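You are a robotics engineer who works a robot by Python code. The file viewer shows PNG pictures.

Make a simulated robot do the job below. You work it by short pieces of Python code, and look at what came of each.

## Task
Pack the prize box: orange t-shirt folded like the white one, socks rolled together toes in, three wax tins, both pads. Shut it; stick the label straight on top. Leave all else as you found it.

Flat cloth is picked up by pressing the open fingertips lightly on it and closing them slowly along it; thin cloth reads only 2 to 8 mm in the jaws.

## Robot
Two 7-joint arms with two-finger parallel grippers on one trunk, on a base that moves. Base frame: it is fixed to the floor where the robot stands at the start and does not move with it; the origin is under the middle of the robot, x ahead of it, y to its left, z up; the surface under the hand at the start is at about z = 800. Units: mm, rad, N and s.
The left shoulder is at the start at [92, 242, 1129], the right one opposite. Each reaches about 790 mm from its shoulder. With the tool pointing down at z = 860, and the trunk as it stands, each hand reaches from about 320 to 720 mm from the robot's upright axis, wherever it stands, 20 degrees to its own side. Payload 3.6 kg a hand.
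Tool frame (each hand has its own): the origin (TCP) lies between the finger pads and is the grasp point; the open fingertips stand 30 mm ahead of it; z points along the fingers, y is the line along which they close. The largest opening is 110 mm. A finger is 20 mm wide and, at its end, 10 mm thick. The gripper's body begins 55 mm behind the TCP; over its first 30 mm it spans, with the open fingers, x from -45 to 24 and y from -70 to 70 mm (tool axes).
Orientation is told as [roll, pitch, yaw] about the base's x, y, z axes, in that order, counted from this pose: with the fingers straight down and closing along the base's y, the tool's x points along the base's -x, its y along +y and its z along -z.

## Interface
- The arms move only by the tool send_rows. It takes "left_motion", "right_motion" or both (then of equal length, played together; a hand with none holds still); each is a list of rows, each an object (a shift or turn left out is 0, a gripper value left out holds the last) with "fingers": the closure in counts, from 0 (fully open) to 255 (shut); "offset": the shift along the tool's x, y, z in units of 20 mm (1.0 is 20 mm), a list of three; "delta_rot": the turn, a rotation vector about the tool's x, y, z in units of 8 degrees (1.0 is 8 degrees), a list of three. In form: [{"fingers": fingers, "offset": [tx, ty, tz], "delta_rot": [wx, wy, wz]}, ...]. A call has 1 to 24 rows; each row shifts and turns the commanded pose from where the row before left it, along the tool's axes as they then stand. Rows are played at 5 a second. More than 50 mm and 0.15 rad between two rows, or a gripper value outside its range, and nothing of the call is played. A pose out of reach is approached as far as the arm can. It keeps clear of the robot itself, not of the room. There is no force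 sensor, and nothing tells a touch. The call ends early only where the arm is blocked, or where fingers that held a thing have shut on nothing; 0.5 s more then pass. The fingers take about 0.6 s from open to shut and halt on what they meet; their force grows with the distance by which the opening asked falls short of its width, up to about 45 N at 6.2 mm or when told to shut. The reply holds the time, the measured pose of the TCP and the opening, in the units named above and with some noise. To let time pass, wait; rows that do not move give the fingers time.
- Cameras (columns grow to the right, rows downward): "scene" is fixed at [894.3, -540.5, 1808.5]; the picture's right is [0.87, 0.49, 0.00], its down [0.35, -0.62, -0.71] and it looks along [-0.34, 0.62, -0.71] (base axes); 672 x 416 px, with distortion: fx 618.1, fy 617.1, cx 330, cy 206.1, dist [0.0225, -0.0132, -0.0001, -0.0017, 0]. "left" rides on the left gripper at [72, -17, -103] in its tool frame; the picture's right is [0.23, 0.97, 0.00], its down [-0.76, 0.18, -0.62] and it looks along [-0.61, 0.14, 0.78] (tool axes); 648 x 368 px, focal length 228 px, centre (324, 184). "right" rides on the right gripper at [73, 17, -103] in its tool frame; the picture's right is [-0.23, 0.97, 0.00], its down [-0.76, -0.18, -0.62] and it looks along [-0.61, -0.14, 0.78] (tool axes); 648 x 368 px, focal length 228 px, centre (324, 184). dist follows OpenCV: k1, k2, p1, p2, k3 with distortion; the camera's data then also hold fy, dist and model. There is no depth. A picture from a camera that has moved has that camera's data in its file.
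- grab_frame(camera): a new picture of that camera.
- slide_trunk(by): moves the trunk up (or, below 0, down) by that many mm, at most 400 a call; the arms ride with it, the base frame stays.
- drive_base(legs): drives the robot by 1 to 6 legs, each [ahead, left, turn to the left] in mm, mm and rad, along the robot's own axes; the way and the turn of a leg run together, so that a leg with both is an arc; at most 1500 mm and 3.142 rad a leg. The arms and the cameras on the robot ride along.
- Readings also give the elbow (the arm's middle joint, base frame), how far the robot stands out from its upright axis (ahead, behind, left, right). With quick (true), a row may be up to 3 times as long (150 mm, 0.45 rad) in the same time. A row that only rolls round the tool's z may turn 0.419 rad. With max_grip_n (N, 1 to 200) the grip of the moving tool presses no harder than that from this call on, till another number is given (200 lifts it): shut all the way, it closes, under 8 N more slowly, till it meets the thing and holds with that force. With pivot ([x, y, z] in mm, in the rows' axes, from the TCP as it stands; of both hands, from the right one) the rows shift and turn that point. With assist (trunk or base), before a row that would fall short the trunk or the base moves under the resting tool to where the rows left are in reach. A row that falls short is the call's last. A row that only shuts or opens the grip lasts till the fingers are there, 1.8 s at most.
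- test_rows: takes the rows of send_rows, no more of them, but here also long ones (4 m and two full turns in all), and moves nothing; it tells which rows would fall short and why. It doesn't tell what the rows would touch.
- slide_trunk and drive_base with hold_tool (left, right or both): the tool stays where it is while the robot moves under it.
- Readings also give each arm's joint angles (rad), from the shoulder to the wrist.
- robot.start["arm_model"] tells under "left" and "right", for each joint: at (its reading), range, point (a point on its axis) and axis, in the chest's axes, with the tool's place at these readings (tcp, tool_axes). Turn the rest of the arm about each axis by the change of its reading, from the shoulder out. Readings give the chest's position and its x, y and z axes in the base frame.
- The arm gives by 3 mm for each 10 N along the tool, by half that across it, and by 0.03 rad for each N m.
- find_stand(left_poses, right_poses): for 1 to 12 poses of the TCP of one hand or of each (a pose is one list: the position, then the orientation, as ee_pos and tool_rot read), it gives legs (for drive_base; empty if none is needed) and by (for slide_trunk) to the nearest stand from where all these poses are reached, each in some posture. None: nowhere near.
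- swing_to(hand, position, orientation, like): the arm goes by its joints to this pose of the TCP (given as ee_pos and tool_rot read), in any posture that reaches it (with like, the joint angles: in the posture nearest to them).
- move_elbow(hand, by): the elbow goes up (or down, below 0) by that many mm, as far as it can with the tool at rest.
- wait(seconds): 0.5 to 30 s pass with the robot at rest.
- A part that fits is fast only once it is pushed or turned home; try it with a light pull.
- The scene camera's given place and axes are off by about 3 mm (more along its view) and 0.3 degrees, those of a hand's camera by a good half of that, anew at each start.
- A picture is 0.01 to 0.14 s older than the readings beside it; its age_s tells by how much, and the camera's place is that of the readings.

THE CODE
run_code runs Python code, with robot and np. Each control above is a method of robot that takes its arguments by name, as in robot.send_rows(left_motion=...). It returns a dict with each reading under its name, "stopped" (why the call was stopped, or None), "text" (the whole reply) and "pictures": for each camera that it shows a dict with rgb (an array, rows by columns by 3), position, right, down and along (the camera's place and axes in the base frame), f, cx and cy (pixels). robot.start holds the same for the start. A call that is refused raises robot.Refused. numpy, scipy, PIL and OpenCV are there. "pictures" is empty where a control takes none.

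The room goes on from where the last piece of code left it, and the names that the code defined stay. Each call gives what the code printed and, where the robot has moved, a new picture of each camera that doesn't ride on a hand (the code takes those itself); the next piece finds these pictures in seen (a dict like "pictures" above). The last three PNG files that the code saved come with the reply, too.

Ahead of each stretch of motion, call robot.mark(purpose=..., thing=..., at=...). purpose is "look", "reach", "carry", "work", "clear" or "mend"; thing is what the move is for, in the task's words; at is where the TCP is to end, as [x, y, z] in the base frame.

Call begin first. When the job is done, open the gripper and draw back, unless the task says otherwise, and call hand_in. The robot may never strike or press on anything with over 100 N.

Request:
begin()

```text
The code runs in /workdir/runs/start0.
time: 0.0
left_ee_pos: [357.1, 401.2, 957.8]
left_tool_rot: [0.0, 0.007, -0.002]
left_width: 110.2
left_joint angles: [0.323, 1.791, -0.176, 2.255, 2.22, -1.677, 1.143]
left_elbow: [112.0, 547.0, 1194.9]
right_ee_pos: [351.1, -15.2, 1020.8]
right_tool_rot: [0.005, -0.002, -0.002]
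right_width: 110.2
right_joint angles: [1.965, 0.286, -1.464, 2.089, -1.979, 1.969, -1.969]
right_elbow: [393.1, -302.1, 1190.9]
trunk travel left (down, up): [-246.0, 517.0]
robot x, y, heading: [2.6, 0.2, 0.002]
stands out: [460.0, 270.0, 620.0, 360.0]
chest position: [72.6, 0.2, 1132.7]
chest axes: [[0.9797, 0.0, -0.2005], [0.0, 1.0, -0.0002], [0.2005, 0.0002, 0.9797]]
at 0 s; pictures: scene
```

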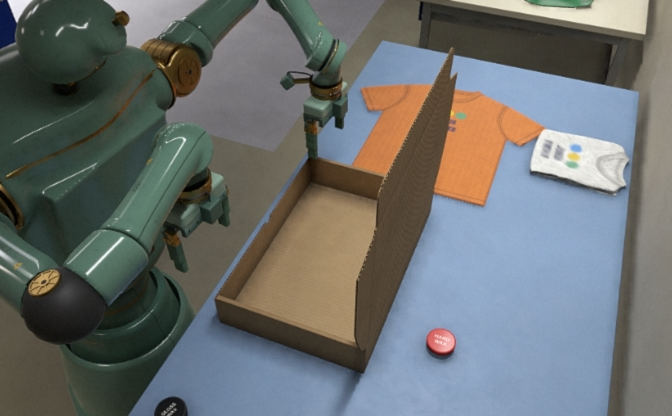

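```python
from PIL import Image
import json
print(robot.start.keys())
print(robot.start['text'])
print(robot.start['arm_model'])
def save(p,name,scale=2):
    im=Image.fromarray(p['rgb']); im=im.resize((im.width*scale,im.height*scale),Image.LANCZOS); im.save(name)
P={}
for c in ['scene','left','right']:
    r=robot.grab_frame(camera=c)
    print(r.keys()); p=r['pictures'][c]; P[c]=p
    print({k:v for k,v in p.items() if k!='rgb'})
    save(p,c+'.png')
```

```text
dict_keys(['stopped', 'text', 'time', 'left_ee_pos', 'left_tool_rot', 'left_width', 'left_joint angles', 'left_elbow', 'right_ee_pos', 'right_tool_rot', 'right_width', 'right_joint angles', 'right_elbow', 'trunk travel left (down, up)', 'robot x, y, heading', 'stands out', 'chest position', 'chest axes', 'pictures', 'arm_model'])
time: 0.0
left_ee_pos: [357.1, 401.2, 957.8]
left_tool_rot: [0.0, 0.007, -0.002]
left_width: 110.2
left_joint angles: [0.323, 1.791, -0.176, 2.255, 2.22, -1.677, 1.143]
left_elbow: [112.0, 547.0, 1194.9]
right_ee_pos: [351.1, -15.2, 1020.8]
right_tool_rot: [0.005, -0.002, -0.002]
right_width: 110.2
right_joint angles: [1.965, 0.286, -1.464, 2.089, -1.979, 1.969, -1.969]
right_elbow: [393.1, -302.1, 1190.9]
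trunk travel left (down, up): [-246.0, 517.0]
robot x, y, heading: [2.6, 0.2, 0.002]
stands out: [460.0, 270.0, 620.0, 360.0]
chest position: [72.6, 0.2, 1132.7]
chest axes: [[0.9797, 0.0, -0.2005], [0.0, 1.0, -0.0002], [0.2005, 0.0002, 0.9797]]
{'left': {'at': [0.32306, 1.79088, -0.1768, 2.25444, 2.22041, -1.67674, 1.14284], 'range': [[-1.15192, 2.96706], [-0.40143, 2.56563], [-2.56563, 2.56563], [0.03491, 2.51327], [-2.86234, 2.86234], [-2.86234, 2.86234], [-3.00197, 3.00197]], 'point': [[19.4, 173.5, 0.2], [19.4, 241.5, 0.2], [12.9, 332.8, 19.6], [26.5, 547.1, 69.2], [117.8, 515.8, 75.4], [276.4, 400.9, 72.5], [287.0, 401.0, 18.6]], 'axis': [[0.0, -1.0, -0.0002], [0.9481, 0.0, 0.3179], [0.0694, -0.9758, -0.2072], [0.1386, 0.2151, -0.9667], [-0.8098, 0.5865, 0.0144], [-0.8707, -0.3577, 0.3374], [-0.194, -0.0006, 0.981]], 'slides': [False, False, False, False, False, False, False], 'tcp': [313.2, 401.1, -113.8], 'tool_axes': [[-0.981, 0.0025, -0.194], [0.0023, 1.0, 0.0011], [0.194, 0.0006, -0.981]]}, 'right': {'at': [1.96507, 0.28693, -1.46468, 2.08864, -1.97973, 1.9696, -1.96873], 'range': [[-1.15192, 2.96706], [-0.40143, 2.56563], [-2.56563, 2.56563], [0.03491, 2.51327], [-2.86234, 2.86234], [-2.86234, 2.86234], [-3.00197, 3.00197]], 'point': [[19.4, -173.9, 0.1], [19.4, -241.9, 0.1], [102.3, -268.4, 34.7], [302.0, -302.4, 121.2], [304.8, -206.5, 133.2], [256.2, -16.8, 132.5], [267.3, -16.5, 78.7]], 'axis': [[0.0, -1.0, -0.0002], [0.3845, 0.0002, -0.9231], [0.8854, -0.283, 0.3688], [-0.41, -0.1017, 0.9064], [-0.248, 0.9688, -0.0035], [-0.6802, 0.3398, -0.6495], [0.2028, 0.0061, -0.9792]], 'slides': [False, False, False, False, False, False, False], 'tcp': [294.7, -15.7, -53.5], 'tool_axes': [[-0.9792, 0.0015, -0.2028], [0.0003, 1.0, 0.0063], [0.2028, 0.0061, -0.9792]]}}
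dict_keys(['stopped', 'text', 'taken', 'pictures'])
{'position': array([ 894.3, -540.5, 1808.5]), 'right': array([0.8729, 0.4879, 0.    ]), 'down': array([ 0.3457, -0.6185, -0.7057]), 'along': array([-0.3443,  0.616 , -0.7085]), 'f': 618.1, 'cx': 330.0, 'cy': 206.1, 'fy': 617.1, 'dist': array([ 0.0225, -0.0132, -0.0001, -0.0017,  0.    ]), 'model': 'radial', 'age_s': 0.047}
dict_keys(['stopped', 'text', 'taken', 'pictures'])
{'position': array([ 286. ,  384.6, 1061.2]), 'right': array([-0.2251,  0.9743,  0.0029]), 'down': array([0.7672, 0.1753, 0.617 ]), 'along': array([ 0.6007,  0.1412, -0.7869]), 'f': 228.3, 'cx': 324.0, 'cy': 184.0, 'age_s': 0.046}
dict_keys(['stopped', 'text', 'taken', 'pictures'])
{'position': array([ 278.7,    1.7, 1123.6]), 'right': array([0.2285, 0.9735, 0.0065]), 'down': array([ 0.7611, -0.1828,  0.6224]), 'along': array([ 0.607 , -0.1373, -0.7828]), 'f': 228.3, 'cx': 324.0, 'cy': 184.0, 'age_s': 0.027}
at 0 s; pictures: scene.png, left.png, right.png
```

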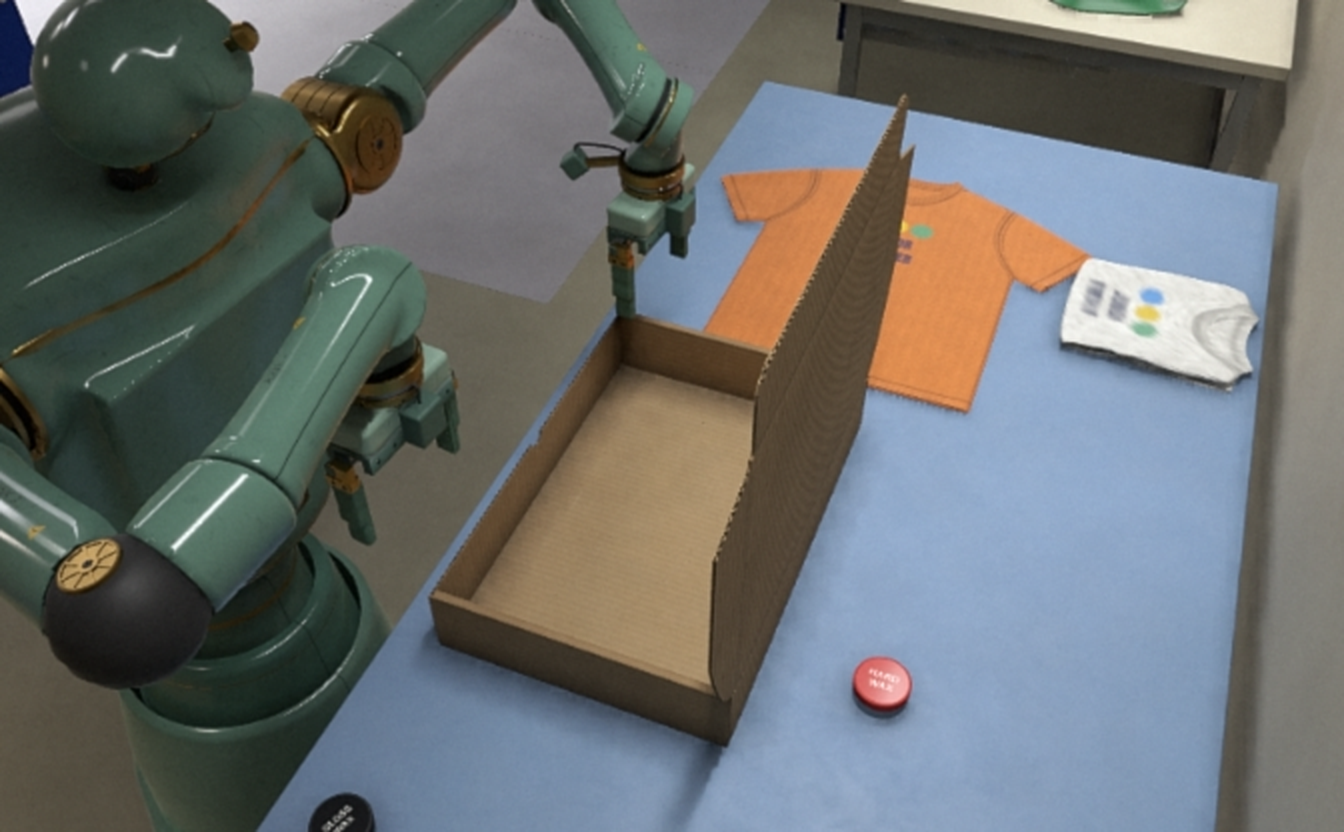

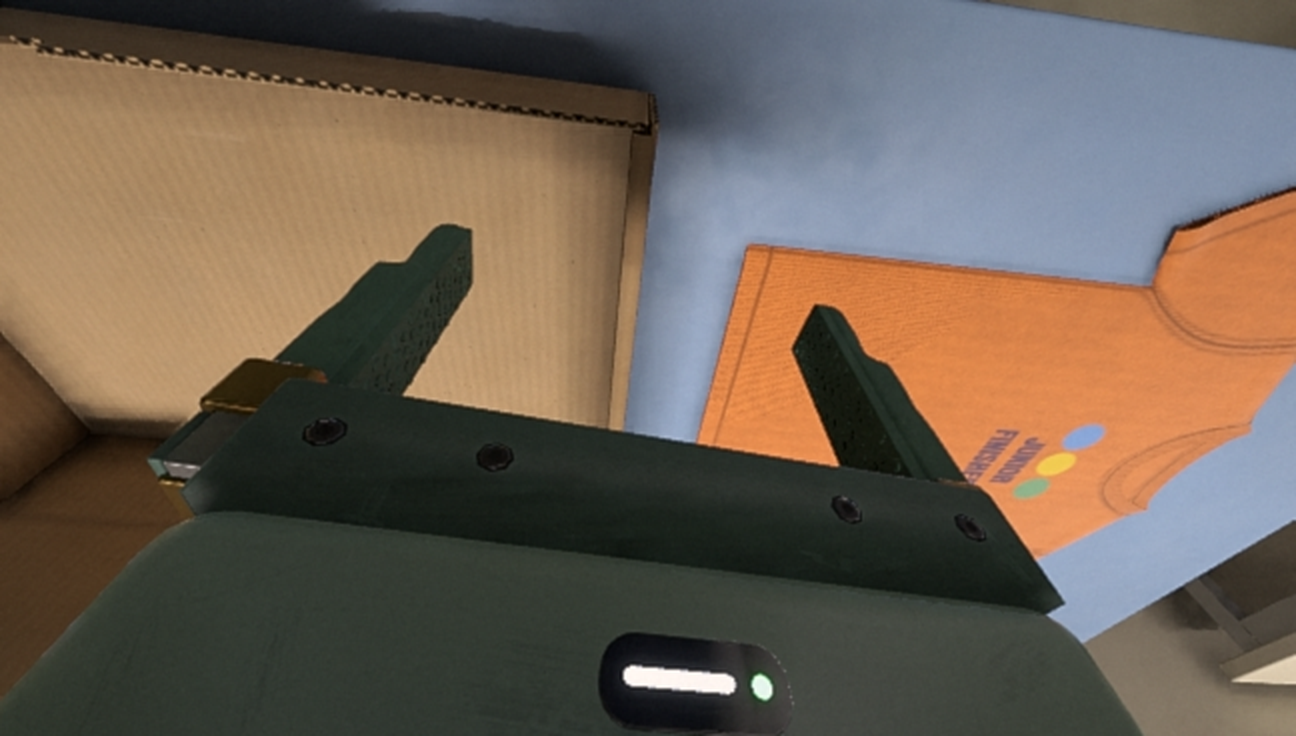

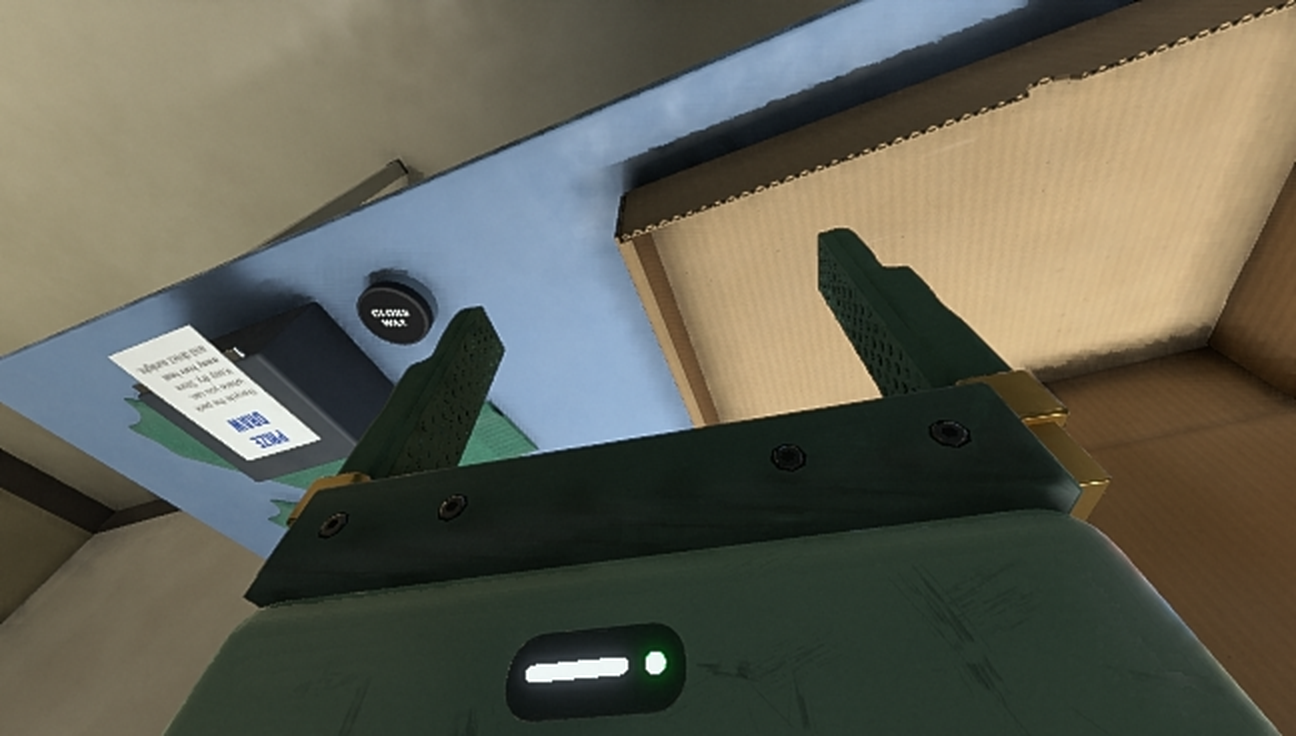

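```python
import cv2
from scipy.spatial.transform import Rotation as Rot
np.set_printoptions(precision=1,suppress=True)
def proj(p,X):
    X=np.asarray(X,float); d=X-p['position']
    z=d@p['along']; x=(d@p['right'])/z; y=(d@p['down'])/z
    if 'dist' in p and p['dist'] is not None:
        k1,k2,p1,p2,k3=p['dist']; r2=x*x+y*y; rad=1+k1*r2+k2*r2**2+k3*r2**3
        x,y=x*rad+2*p1*x*y+p2*(r2+2*x*x), y*rad+p1*(r2+2*y*y)+2*p2*x*y
    u=p['f']*x+p['cx']; v=p.get('fy',p['f'])*y+p['cy']
    u=np.where(z>0,u,-1e4)
    return np.stack([u,v],-1)
def ray(p,u,v):
    if 'dist' in p and p['dist'] is not None:
        K=np.array([[p['f'],0,p['cx']],[0,p['fy'],p['cy']],[0,0,1]])
        x,y=cv2.undistortPoints(np.array([[[u,v]]],float),K,np.array(p['dist']))[0,0]
    else: x=(u-p['cx'])/p['f']; y=(v-p['cy'])/p['f']
    d=p['along']+x*p['right']+y*p['down']; return d/np.linalg.norm(d)
def unp(p,u,v,z=800,s=1):
    d=ray(p,(u+.5)/s-.5,(v+.5)/s-.5); return p['position']+d*(z-p['position'][2])/d[2]
def tri(obs):
    A=np.zeros((3,3));b=np.zeros(3)
    for p,u,v,s in obs:
        d=ray(p,(u+.5)/s-.5,(v+.5)/s-.5); M=np.eye(3)-np.outer(d,d); A+=M; b+=M@p['position']
    X=np.linalg.solve(A,b)
    res=[np.linalg.norm(proj(p,X)-np.array([(u+.5)/s-.5,(v+.5)/s-.5])) for p,u,v,s in obs]
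    return X,np.array(res)
def ortho(p,x0,x1,y0,y1,z=800,res=1.0,grid=50,name=None):
    # picture up = +x, picture left = +y
    xs=np.arange(x1,x0,-res); ys=np.arange(y1,y0,-res)
    X=np.stack(np.broadcast_arrays(xs[:,None],ys[None,:],z),-1)
    uv=proj(p,X).astype(np.float32)
    im=cv2.remap(p['rgb'],uv[...,0],uv[...,1],cv2.INTER_CUBIC)
    if grid:
        ov=im.copy()
        for x in range(int(np.ceil(x0/grid))*grid,int(x1)+1,grid):
            r=int(round((x1-x)/res)); cv2.line(ov,(0,r),(im.shape[1],r),(255,255,255),1)
        for y in range(int(np.ceil(y0/grid))*grid,int(y1)+1,grid):
            c=int(round((y1-y)/res)); cv2.line(ov,(c,0),(c,im.shape[0]),(255,255,255),1)
        im=cv2.addWeighted(ov,.3,im,.7,0)
        for x in range(int(np.ceil(x0/grid))*grid,int(x1)+1,grid):
            r=int(round((x1-x)/res)); cv2.putText(im,str(x),(2,r-2),0,.4,(255,255,0),1)
        for y in range(int(np.ceil(y0/grid))*grid,int(y1)+1,grid):
            c=int(round((y1-y)/res)); cv2.putText(im,str(y),(c+2,12),0,.4,(255,255,0),1)
    if name: Image.fromarray(im).save(name)
    return im
P0=dict(P)
ortho(P['scene'],200,1200,-500,1100,res=1.1,grid=100,name='o1.png')
ortho(P['left'],200,900,100,1100,res=.8,name='o2.png')
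ortho(P['right'],200,900,-900,300,res=.9,name='o3.png');
```

```text
at 0 s; pictures: o1.png, o2.png, o3.png
```

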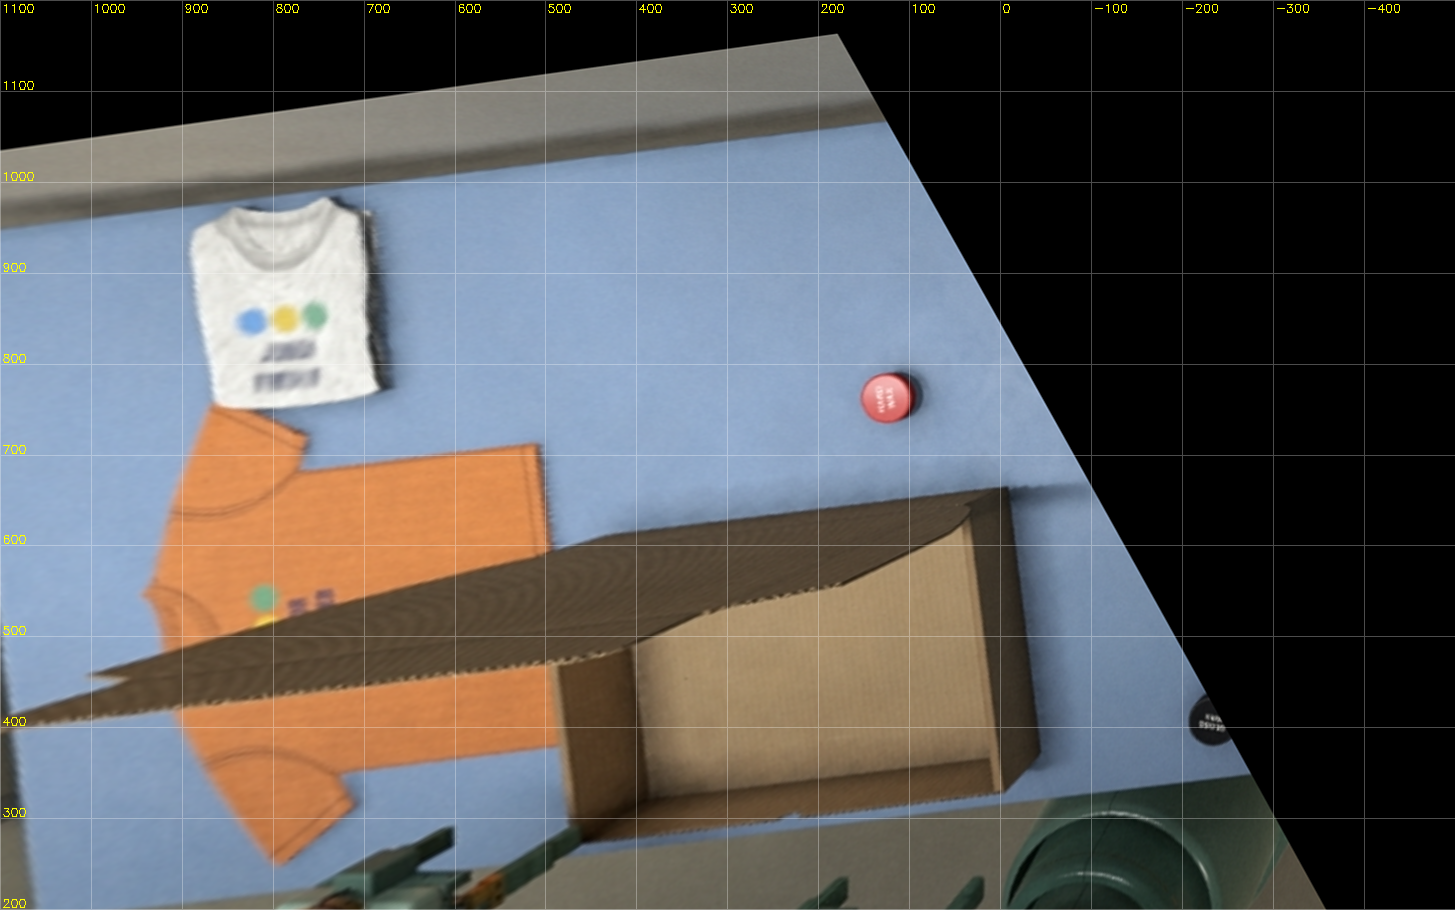

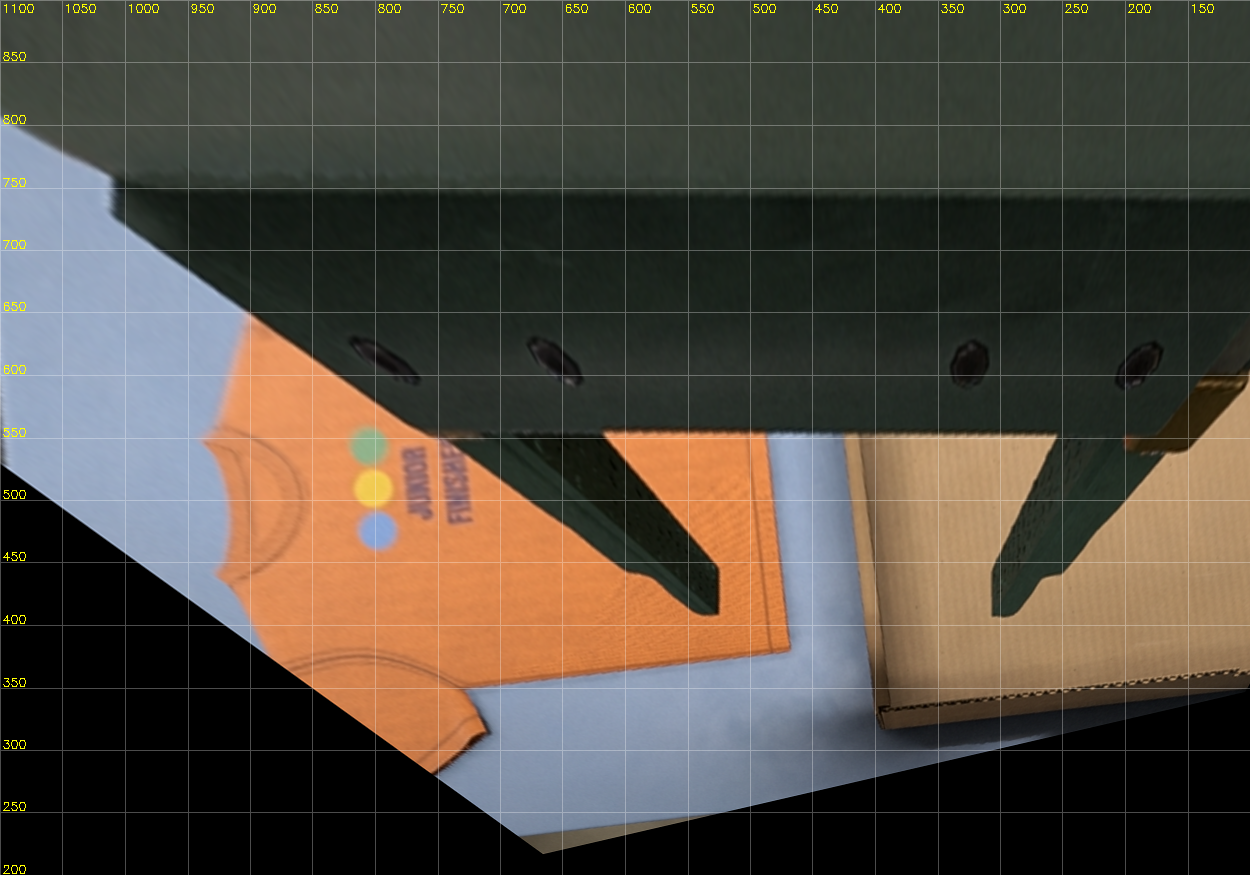

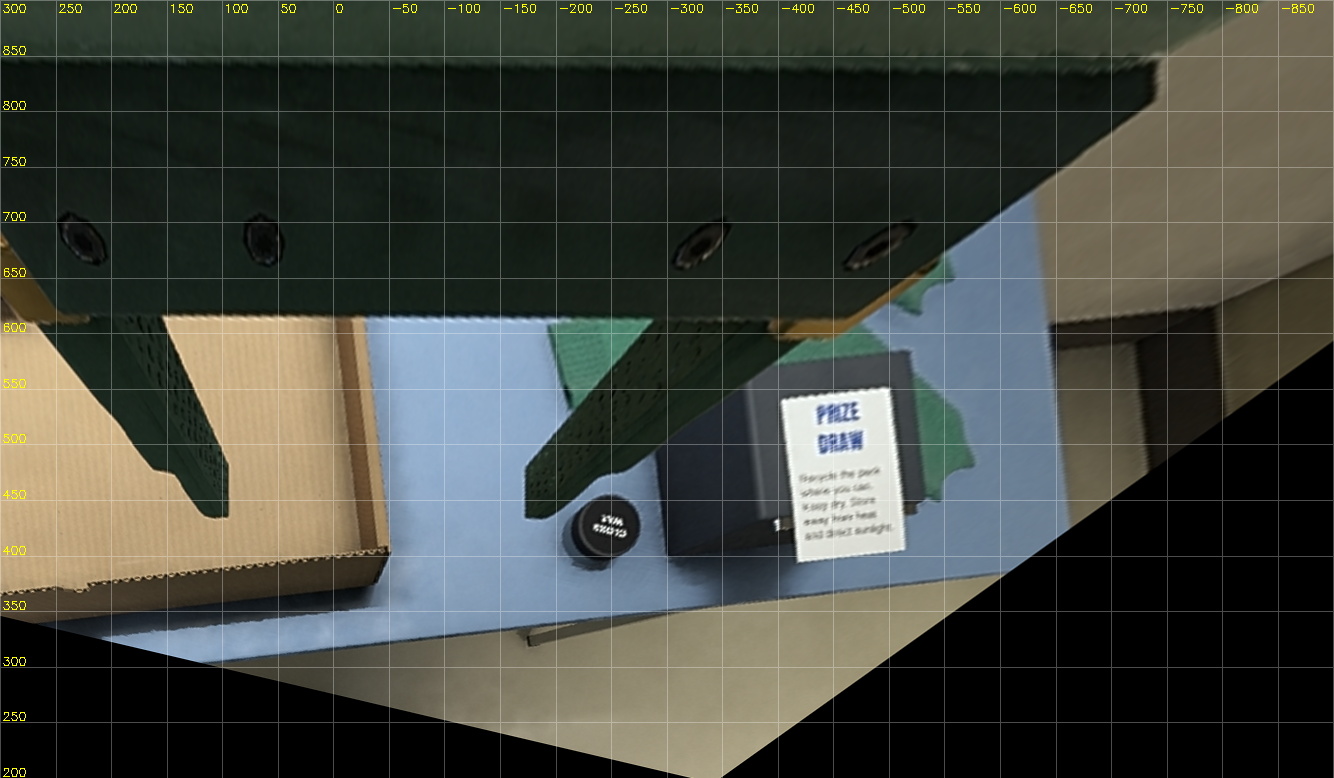

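```python
def grab(c,n=1):
    acc=None
    for i in range(n):
        p=robot.grab_frame(camera=c)['pictures'][c]
        acc=p['rgb'].astype(float) if acc is None else acc+p['rgb']
    p=dict(p); p['rgb']=(acc/n).round().astype(np.uint8); return p
def crop(p,u0,v0,u1,v1,s,name,gamma=1):
    a=p['rgb'][v0:v1,u0:u1]
    if gamma!=1: a=(255*(a/255.)**gamma).astype(np.uint8)
    im=Image.fromarray(a).resize(((u1-u0)*s,(v1-v0)*s),Image.BICUBIC); im.save(name)
S0=grab('scene',8); L0=grab('left',6); R0=grab('right',6)
crop(S0,500,105,650,215,8,'a.png')
crop(S0,340,20,560,220,5,'b.png')
crop(R0,30,110,290,290,5,'c.png',.7)
```

```text
at 0 s; pictures: a.png, b.png, c.png
```

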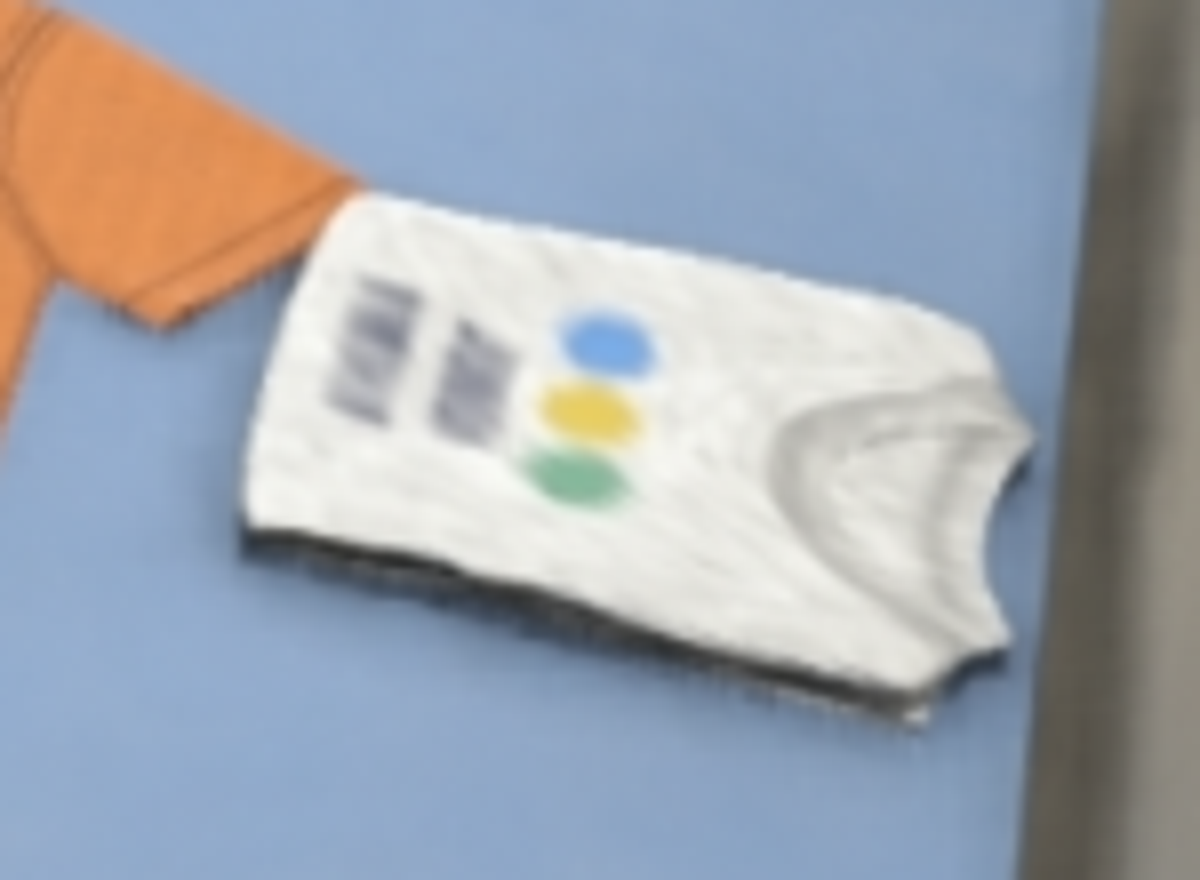

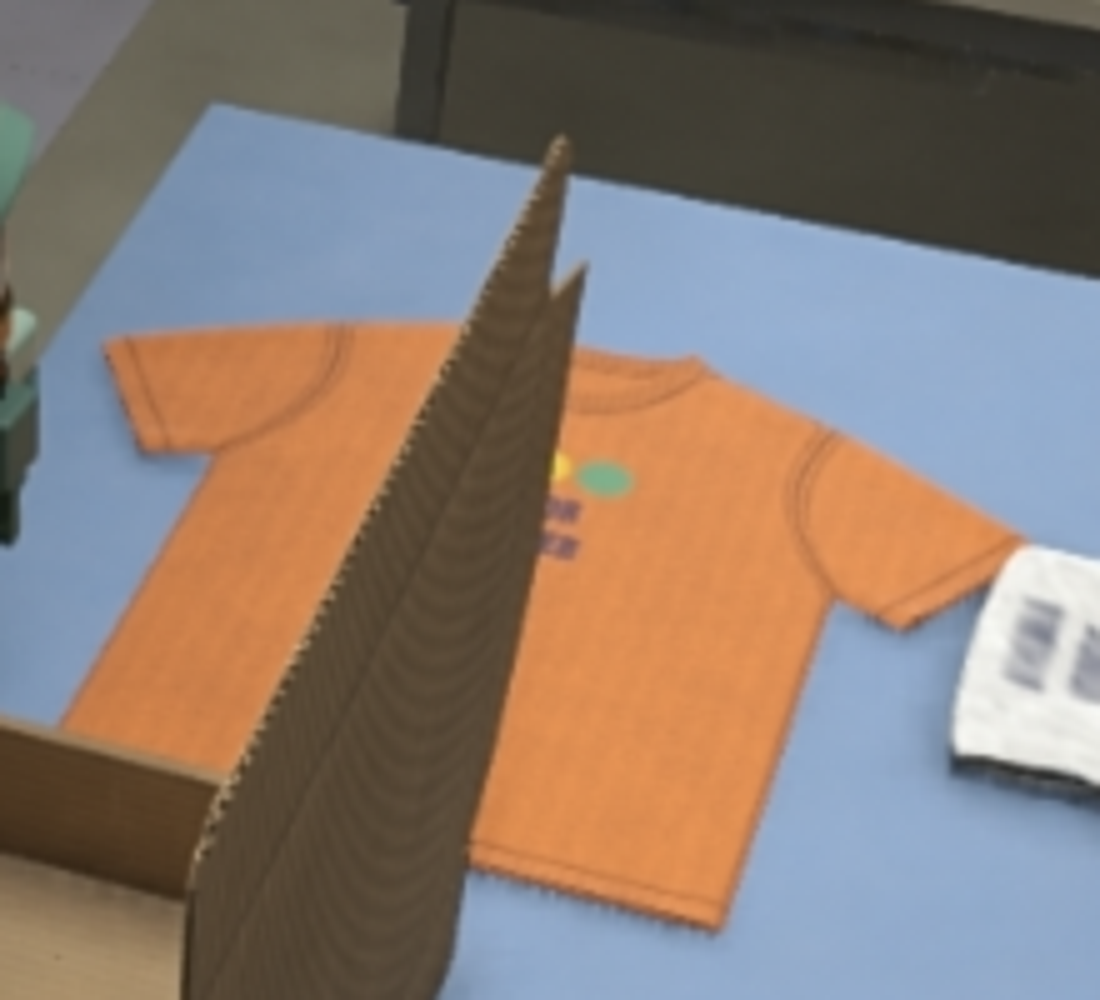

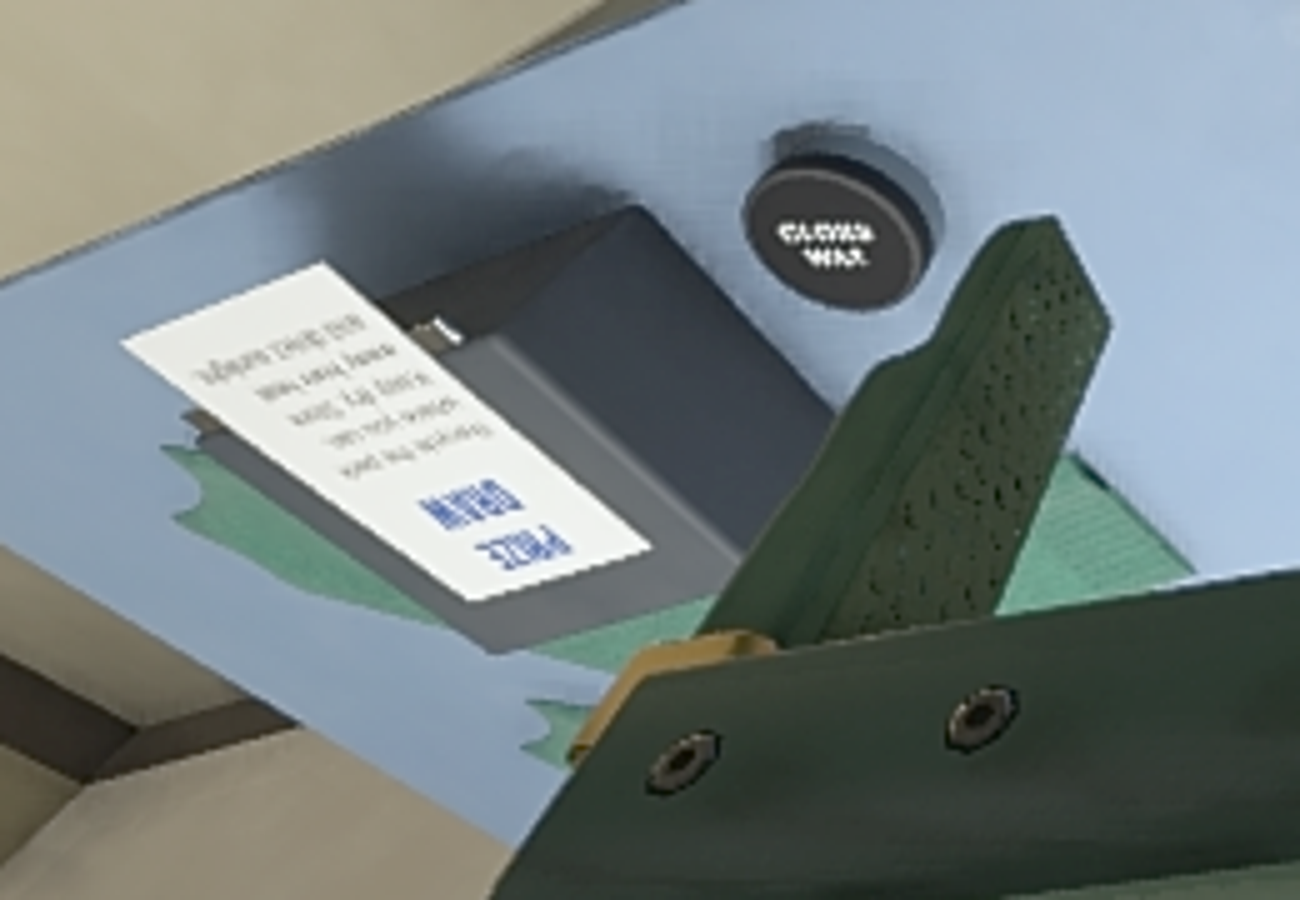

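```python
crop(S0,335,170,455,385,5,'a.png',.55)
crop(L0,0,0,340,368,3,'b.png',.55)
crop(R0,300,0,648,368,3,'c.png',.55)
```

```text
at 0 s; pictures: a.png, b.png, c.png
```

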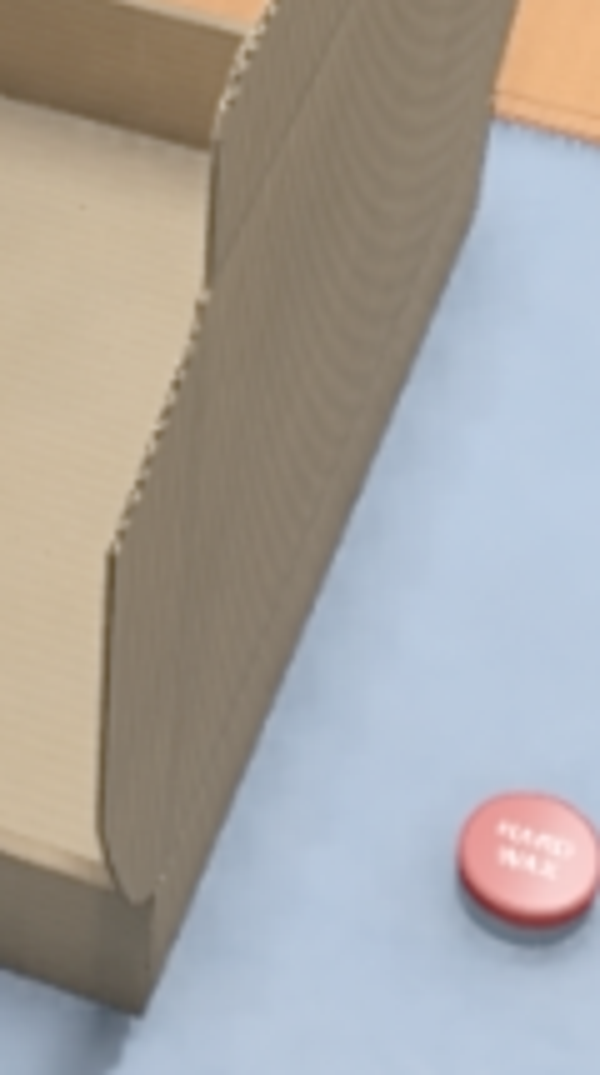

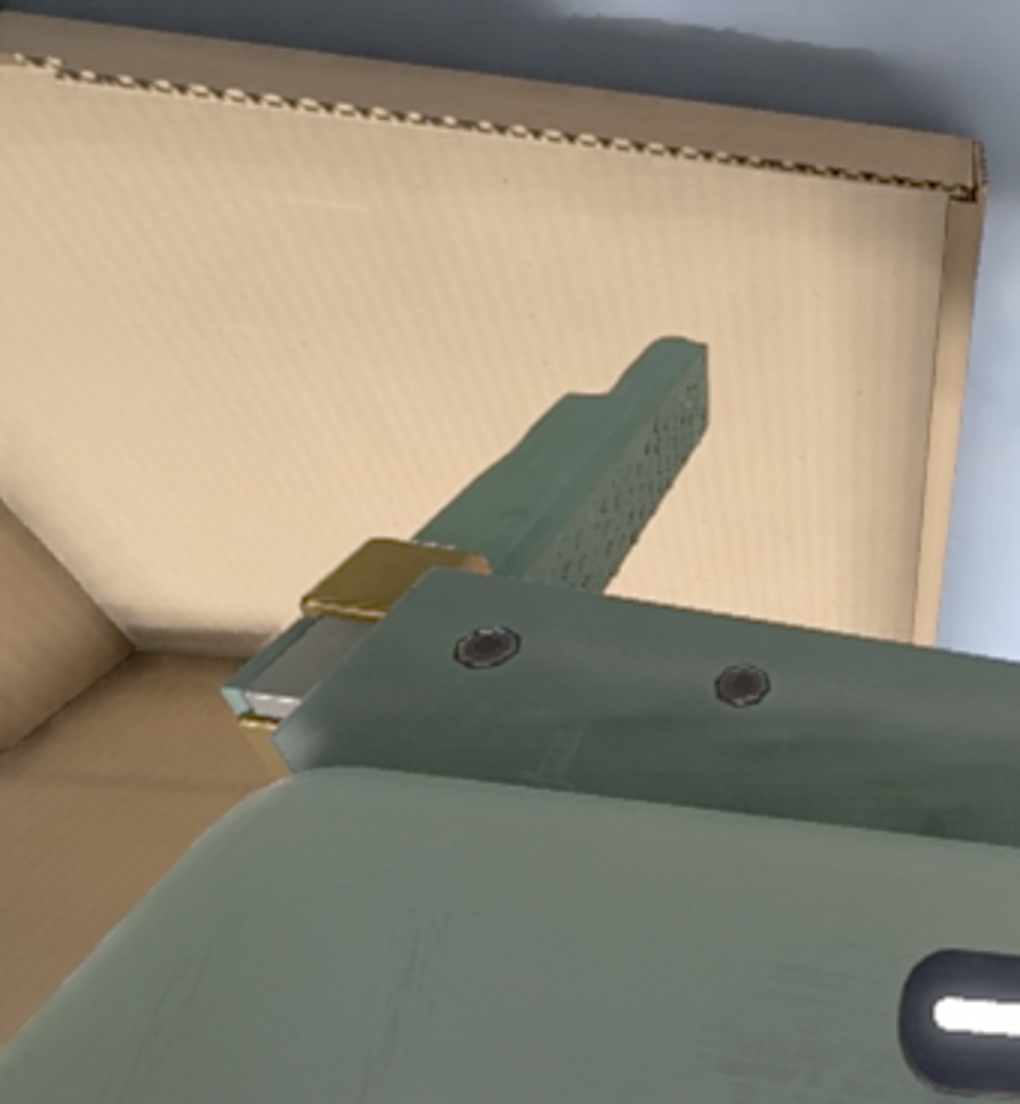

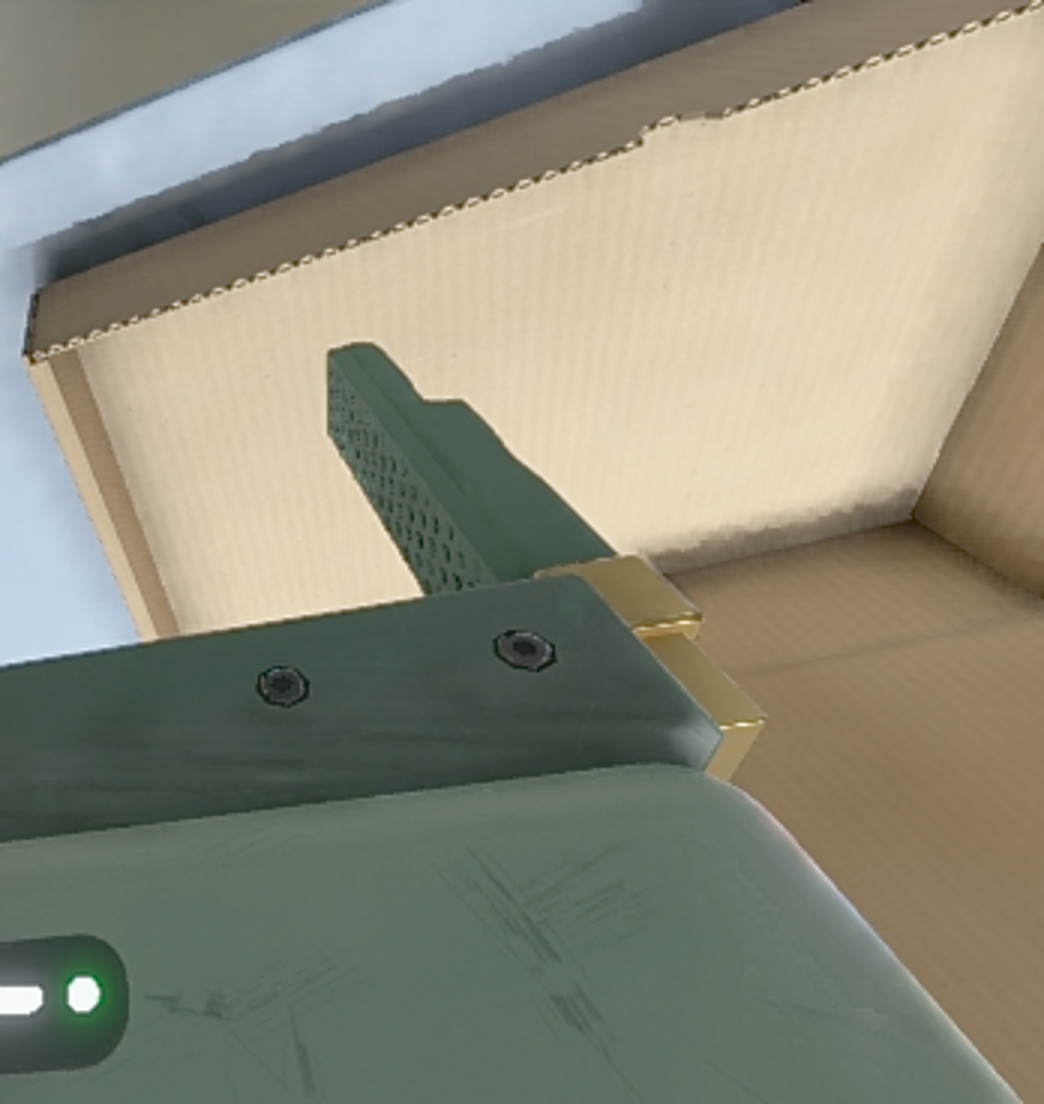

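```python
print('FR top',tri([(S0,430,597,2),(R0,616,241,2)]))
print('FR bot',tri([(S0,439,643,2),(R0,624,194,2)]))
print('FL top',tri([(S0,618,313,2),(L0,657,133,2)]))
print('FL bot',unp(L0,656,94,800,2))
print('BR bot',unp(S0,727,745,800,2))
print('BL bot',unp(S0,860,424,800,2))
print('in BR',unp(L0,90,434,803,2),'in BL',unp(R0,1210,346,803,2))
print('green',tri([(S0,921,232,2),(L0,1029,488,2)]))
print('table edge',unp(R0,0,358,800,2),unp(R0,850,3,800,2),unp(S0,258,830,800,2),unp(S0,766,82,800,2),unp(S0,1277,183,800,2),unp(S0,1216,830,800,2))
```

```text
FR top (array([374.4, -41.2, 875.9]), array([1.9, 3.1]))
FR bot (array([372.7, -39.7, 798.9]), array([2.3, 3.2]))
FL top (array([318.2, 394.6, 872.4]), array([1.2, 4.1]))
FL bot [316.6 396.3 800. ]
BR bot [664.9  -6.1 800. ]
BL bot [611.9 431.5 800. ]
in BR [648.7   7.4 803. ] in BL [617.2 427.1 803. ]
green (array([543.6, 804.7, 800.7]), array([0.5, 0.9]))
table edge [ 385.  -606.6  800. ] [303.7 112.8 800. ] [ 350.1 -273.8  800. ] [ 191.3 1056.8  800. ] [ 939.3 1158.8  800. ] [1068.2  127.1  800. ]
at 0 s; pictures: none, as the robot has not moved
```

```python
TH=np.radians(6.9)
RT=Rot.from_euler('z',TH).as_matrix()
def W(a,b=None,z=None):
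    v=np.array(a,float) if b is None else np.array([a,b,z],float)
    return v@RT.T
def T(X): return np.asarray(X,float)@RT
def ut(p,u,v,z=800,s=1): return T(unp(p,u,v,z,s))
def orthoT(p,a0,a1,b0,b1,z=800,res=1.0,grid=50,name=None,gamma=1):
    q=dict(p)
    for k in ['position','right','down','along']: q[k]=T(p[k])
    if gamma!=1: q['rgb']=(255*(p['rgb']/255.)**gamma).astype(np.uint8)
    return ortho(q,a0,a1,b0,b1,z,res,grid,name)
orthoT(S0,300,1100,300,1050,z=802,res=.7,name='a.png')
orthoT(L0,300,700,300,950,z=802,res=.55,name='b.png')
orthoT(S0,800,1100,520,850,z=822,res=.35,name='c.png')
for n,X in dict(FR=[373.5,-40,0],FL=[317,396,0],BR=[665,-6,0],BL=[612,431.5,0]).items(): print(n,T(X))
def onplane(p,u,v,s,P0,n):
    d=ray(p,(u+.5)/s-.5,(v+.5)/s-.5); return p['position']+d*((P0-p['position'])@n)/(d@n)
for lean in [-4,0,4,8]:
    n=W(np.cos(np.radians(lean)),0,-np.sin(np.radians(lean)))
    print(lean,[T(onplane(S0,u,v,2,W(659,0,873),n)) for u,v in [(756,388),(904,95),(754,455),(902,158),(714,558),(914,144),(710,675),(724,701)]])
```

```text
FR [366.  -84.6   0. ]
FL [362.3 355.    0. ]
BR [659.5 -85.8   0. ]
BL [659.4 354.9   0. ]
-4 [array([ 638.1,   -6.9, 1172.2]), array([ 637.7,  428.1, 1177.8]), array([ 642.6,  -13.8, 1107.9]), array([ 643.2,  442.6, 1098.9]), array([ 644.1, -104. , 1086.6]), array([ 644.3,  497.2, 1083.1]), array([ 652.5, -124.9,  966.1]), array([657.6, -99. , 892.3])]
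0 [array([ 659. ,  -79. , 1244.3]), array([ 659. ,  304.7, 1250.4]), array([ 659. ,  -71.2, 1171.8]), array([ 659. ,  347.1, 1161.2]), array([ 659. , -149.1, 1146.9]), array([ 659. ,  403.3, 1142.8]), array([ 659. , -144.7,  998.2]), array([ 659. , -103.5,  899.8])]
4 [array([ 693.2, -196.9, 1362. ]), array([ 693.6,  104.2, 1368.3]), array([ 687.7, -171.5, 1283.2]), array([ 686.8,  178.7, 1271.2]), array([ 685.7, -229.7, 1254.7]), array([ 685.3,  235. , 1249.8]), array([ 672.4, -185.5, 1064.4]), array([ 662.1, -113.6,  916.8])]
8 [array([ 760.1, -427.5, 1592.3]), array([ 760.7, -284.1, 1596.8]), array([ 751.5, -394.5, 1531.1]), array([ 750. , -203.5, 1520.8]), array([ 748. , -417.8, 1506.1]), array([ 747.4, -161.3, 1501.7]), array([ 716.7, -320.4, 1283.4]), array([ 676.1, -159.8,  994.5])]
at 0 s; pictures: a.png, b.png, c.png
```

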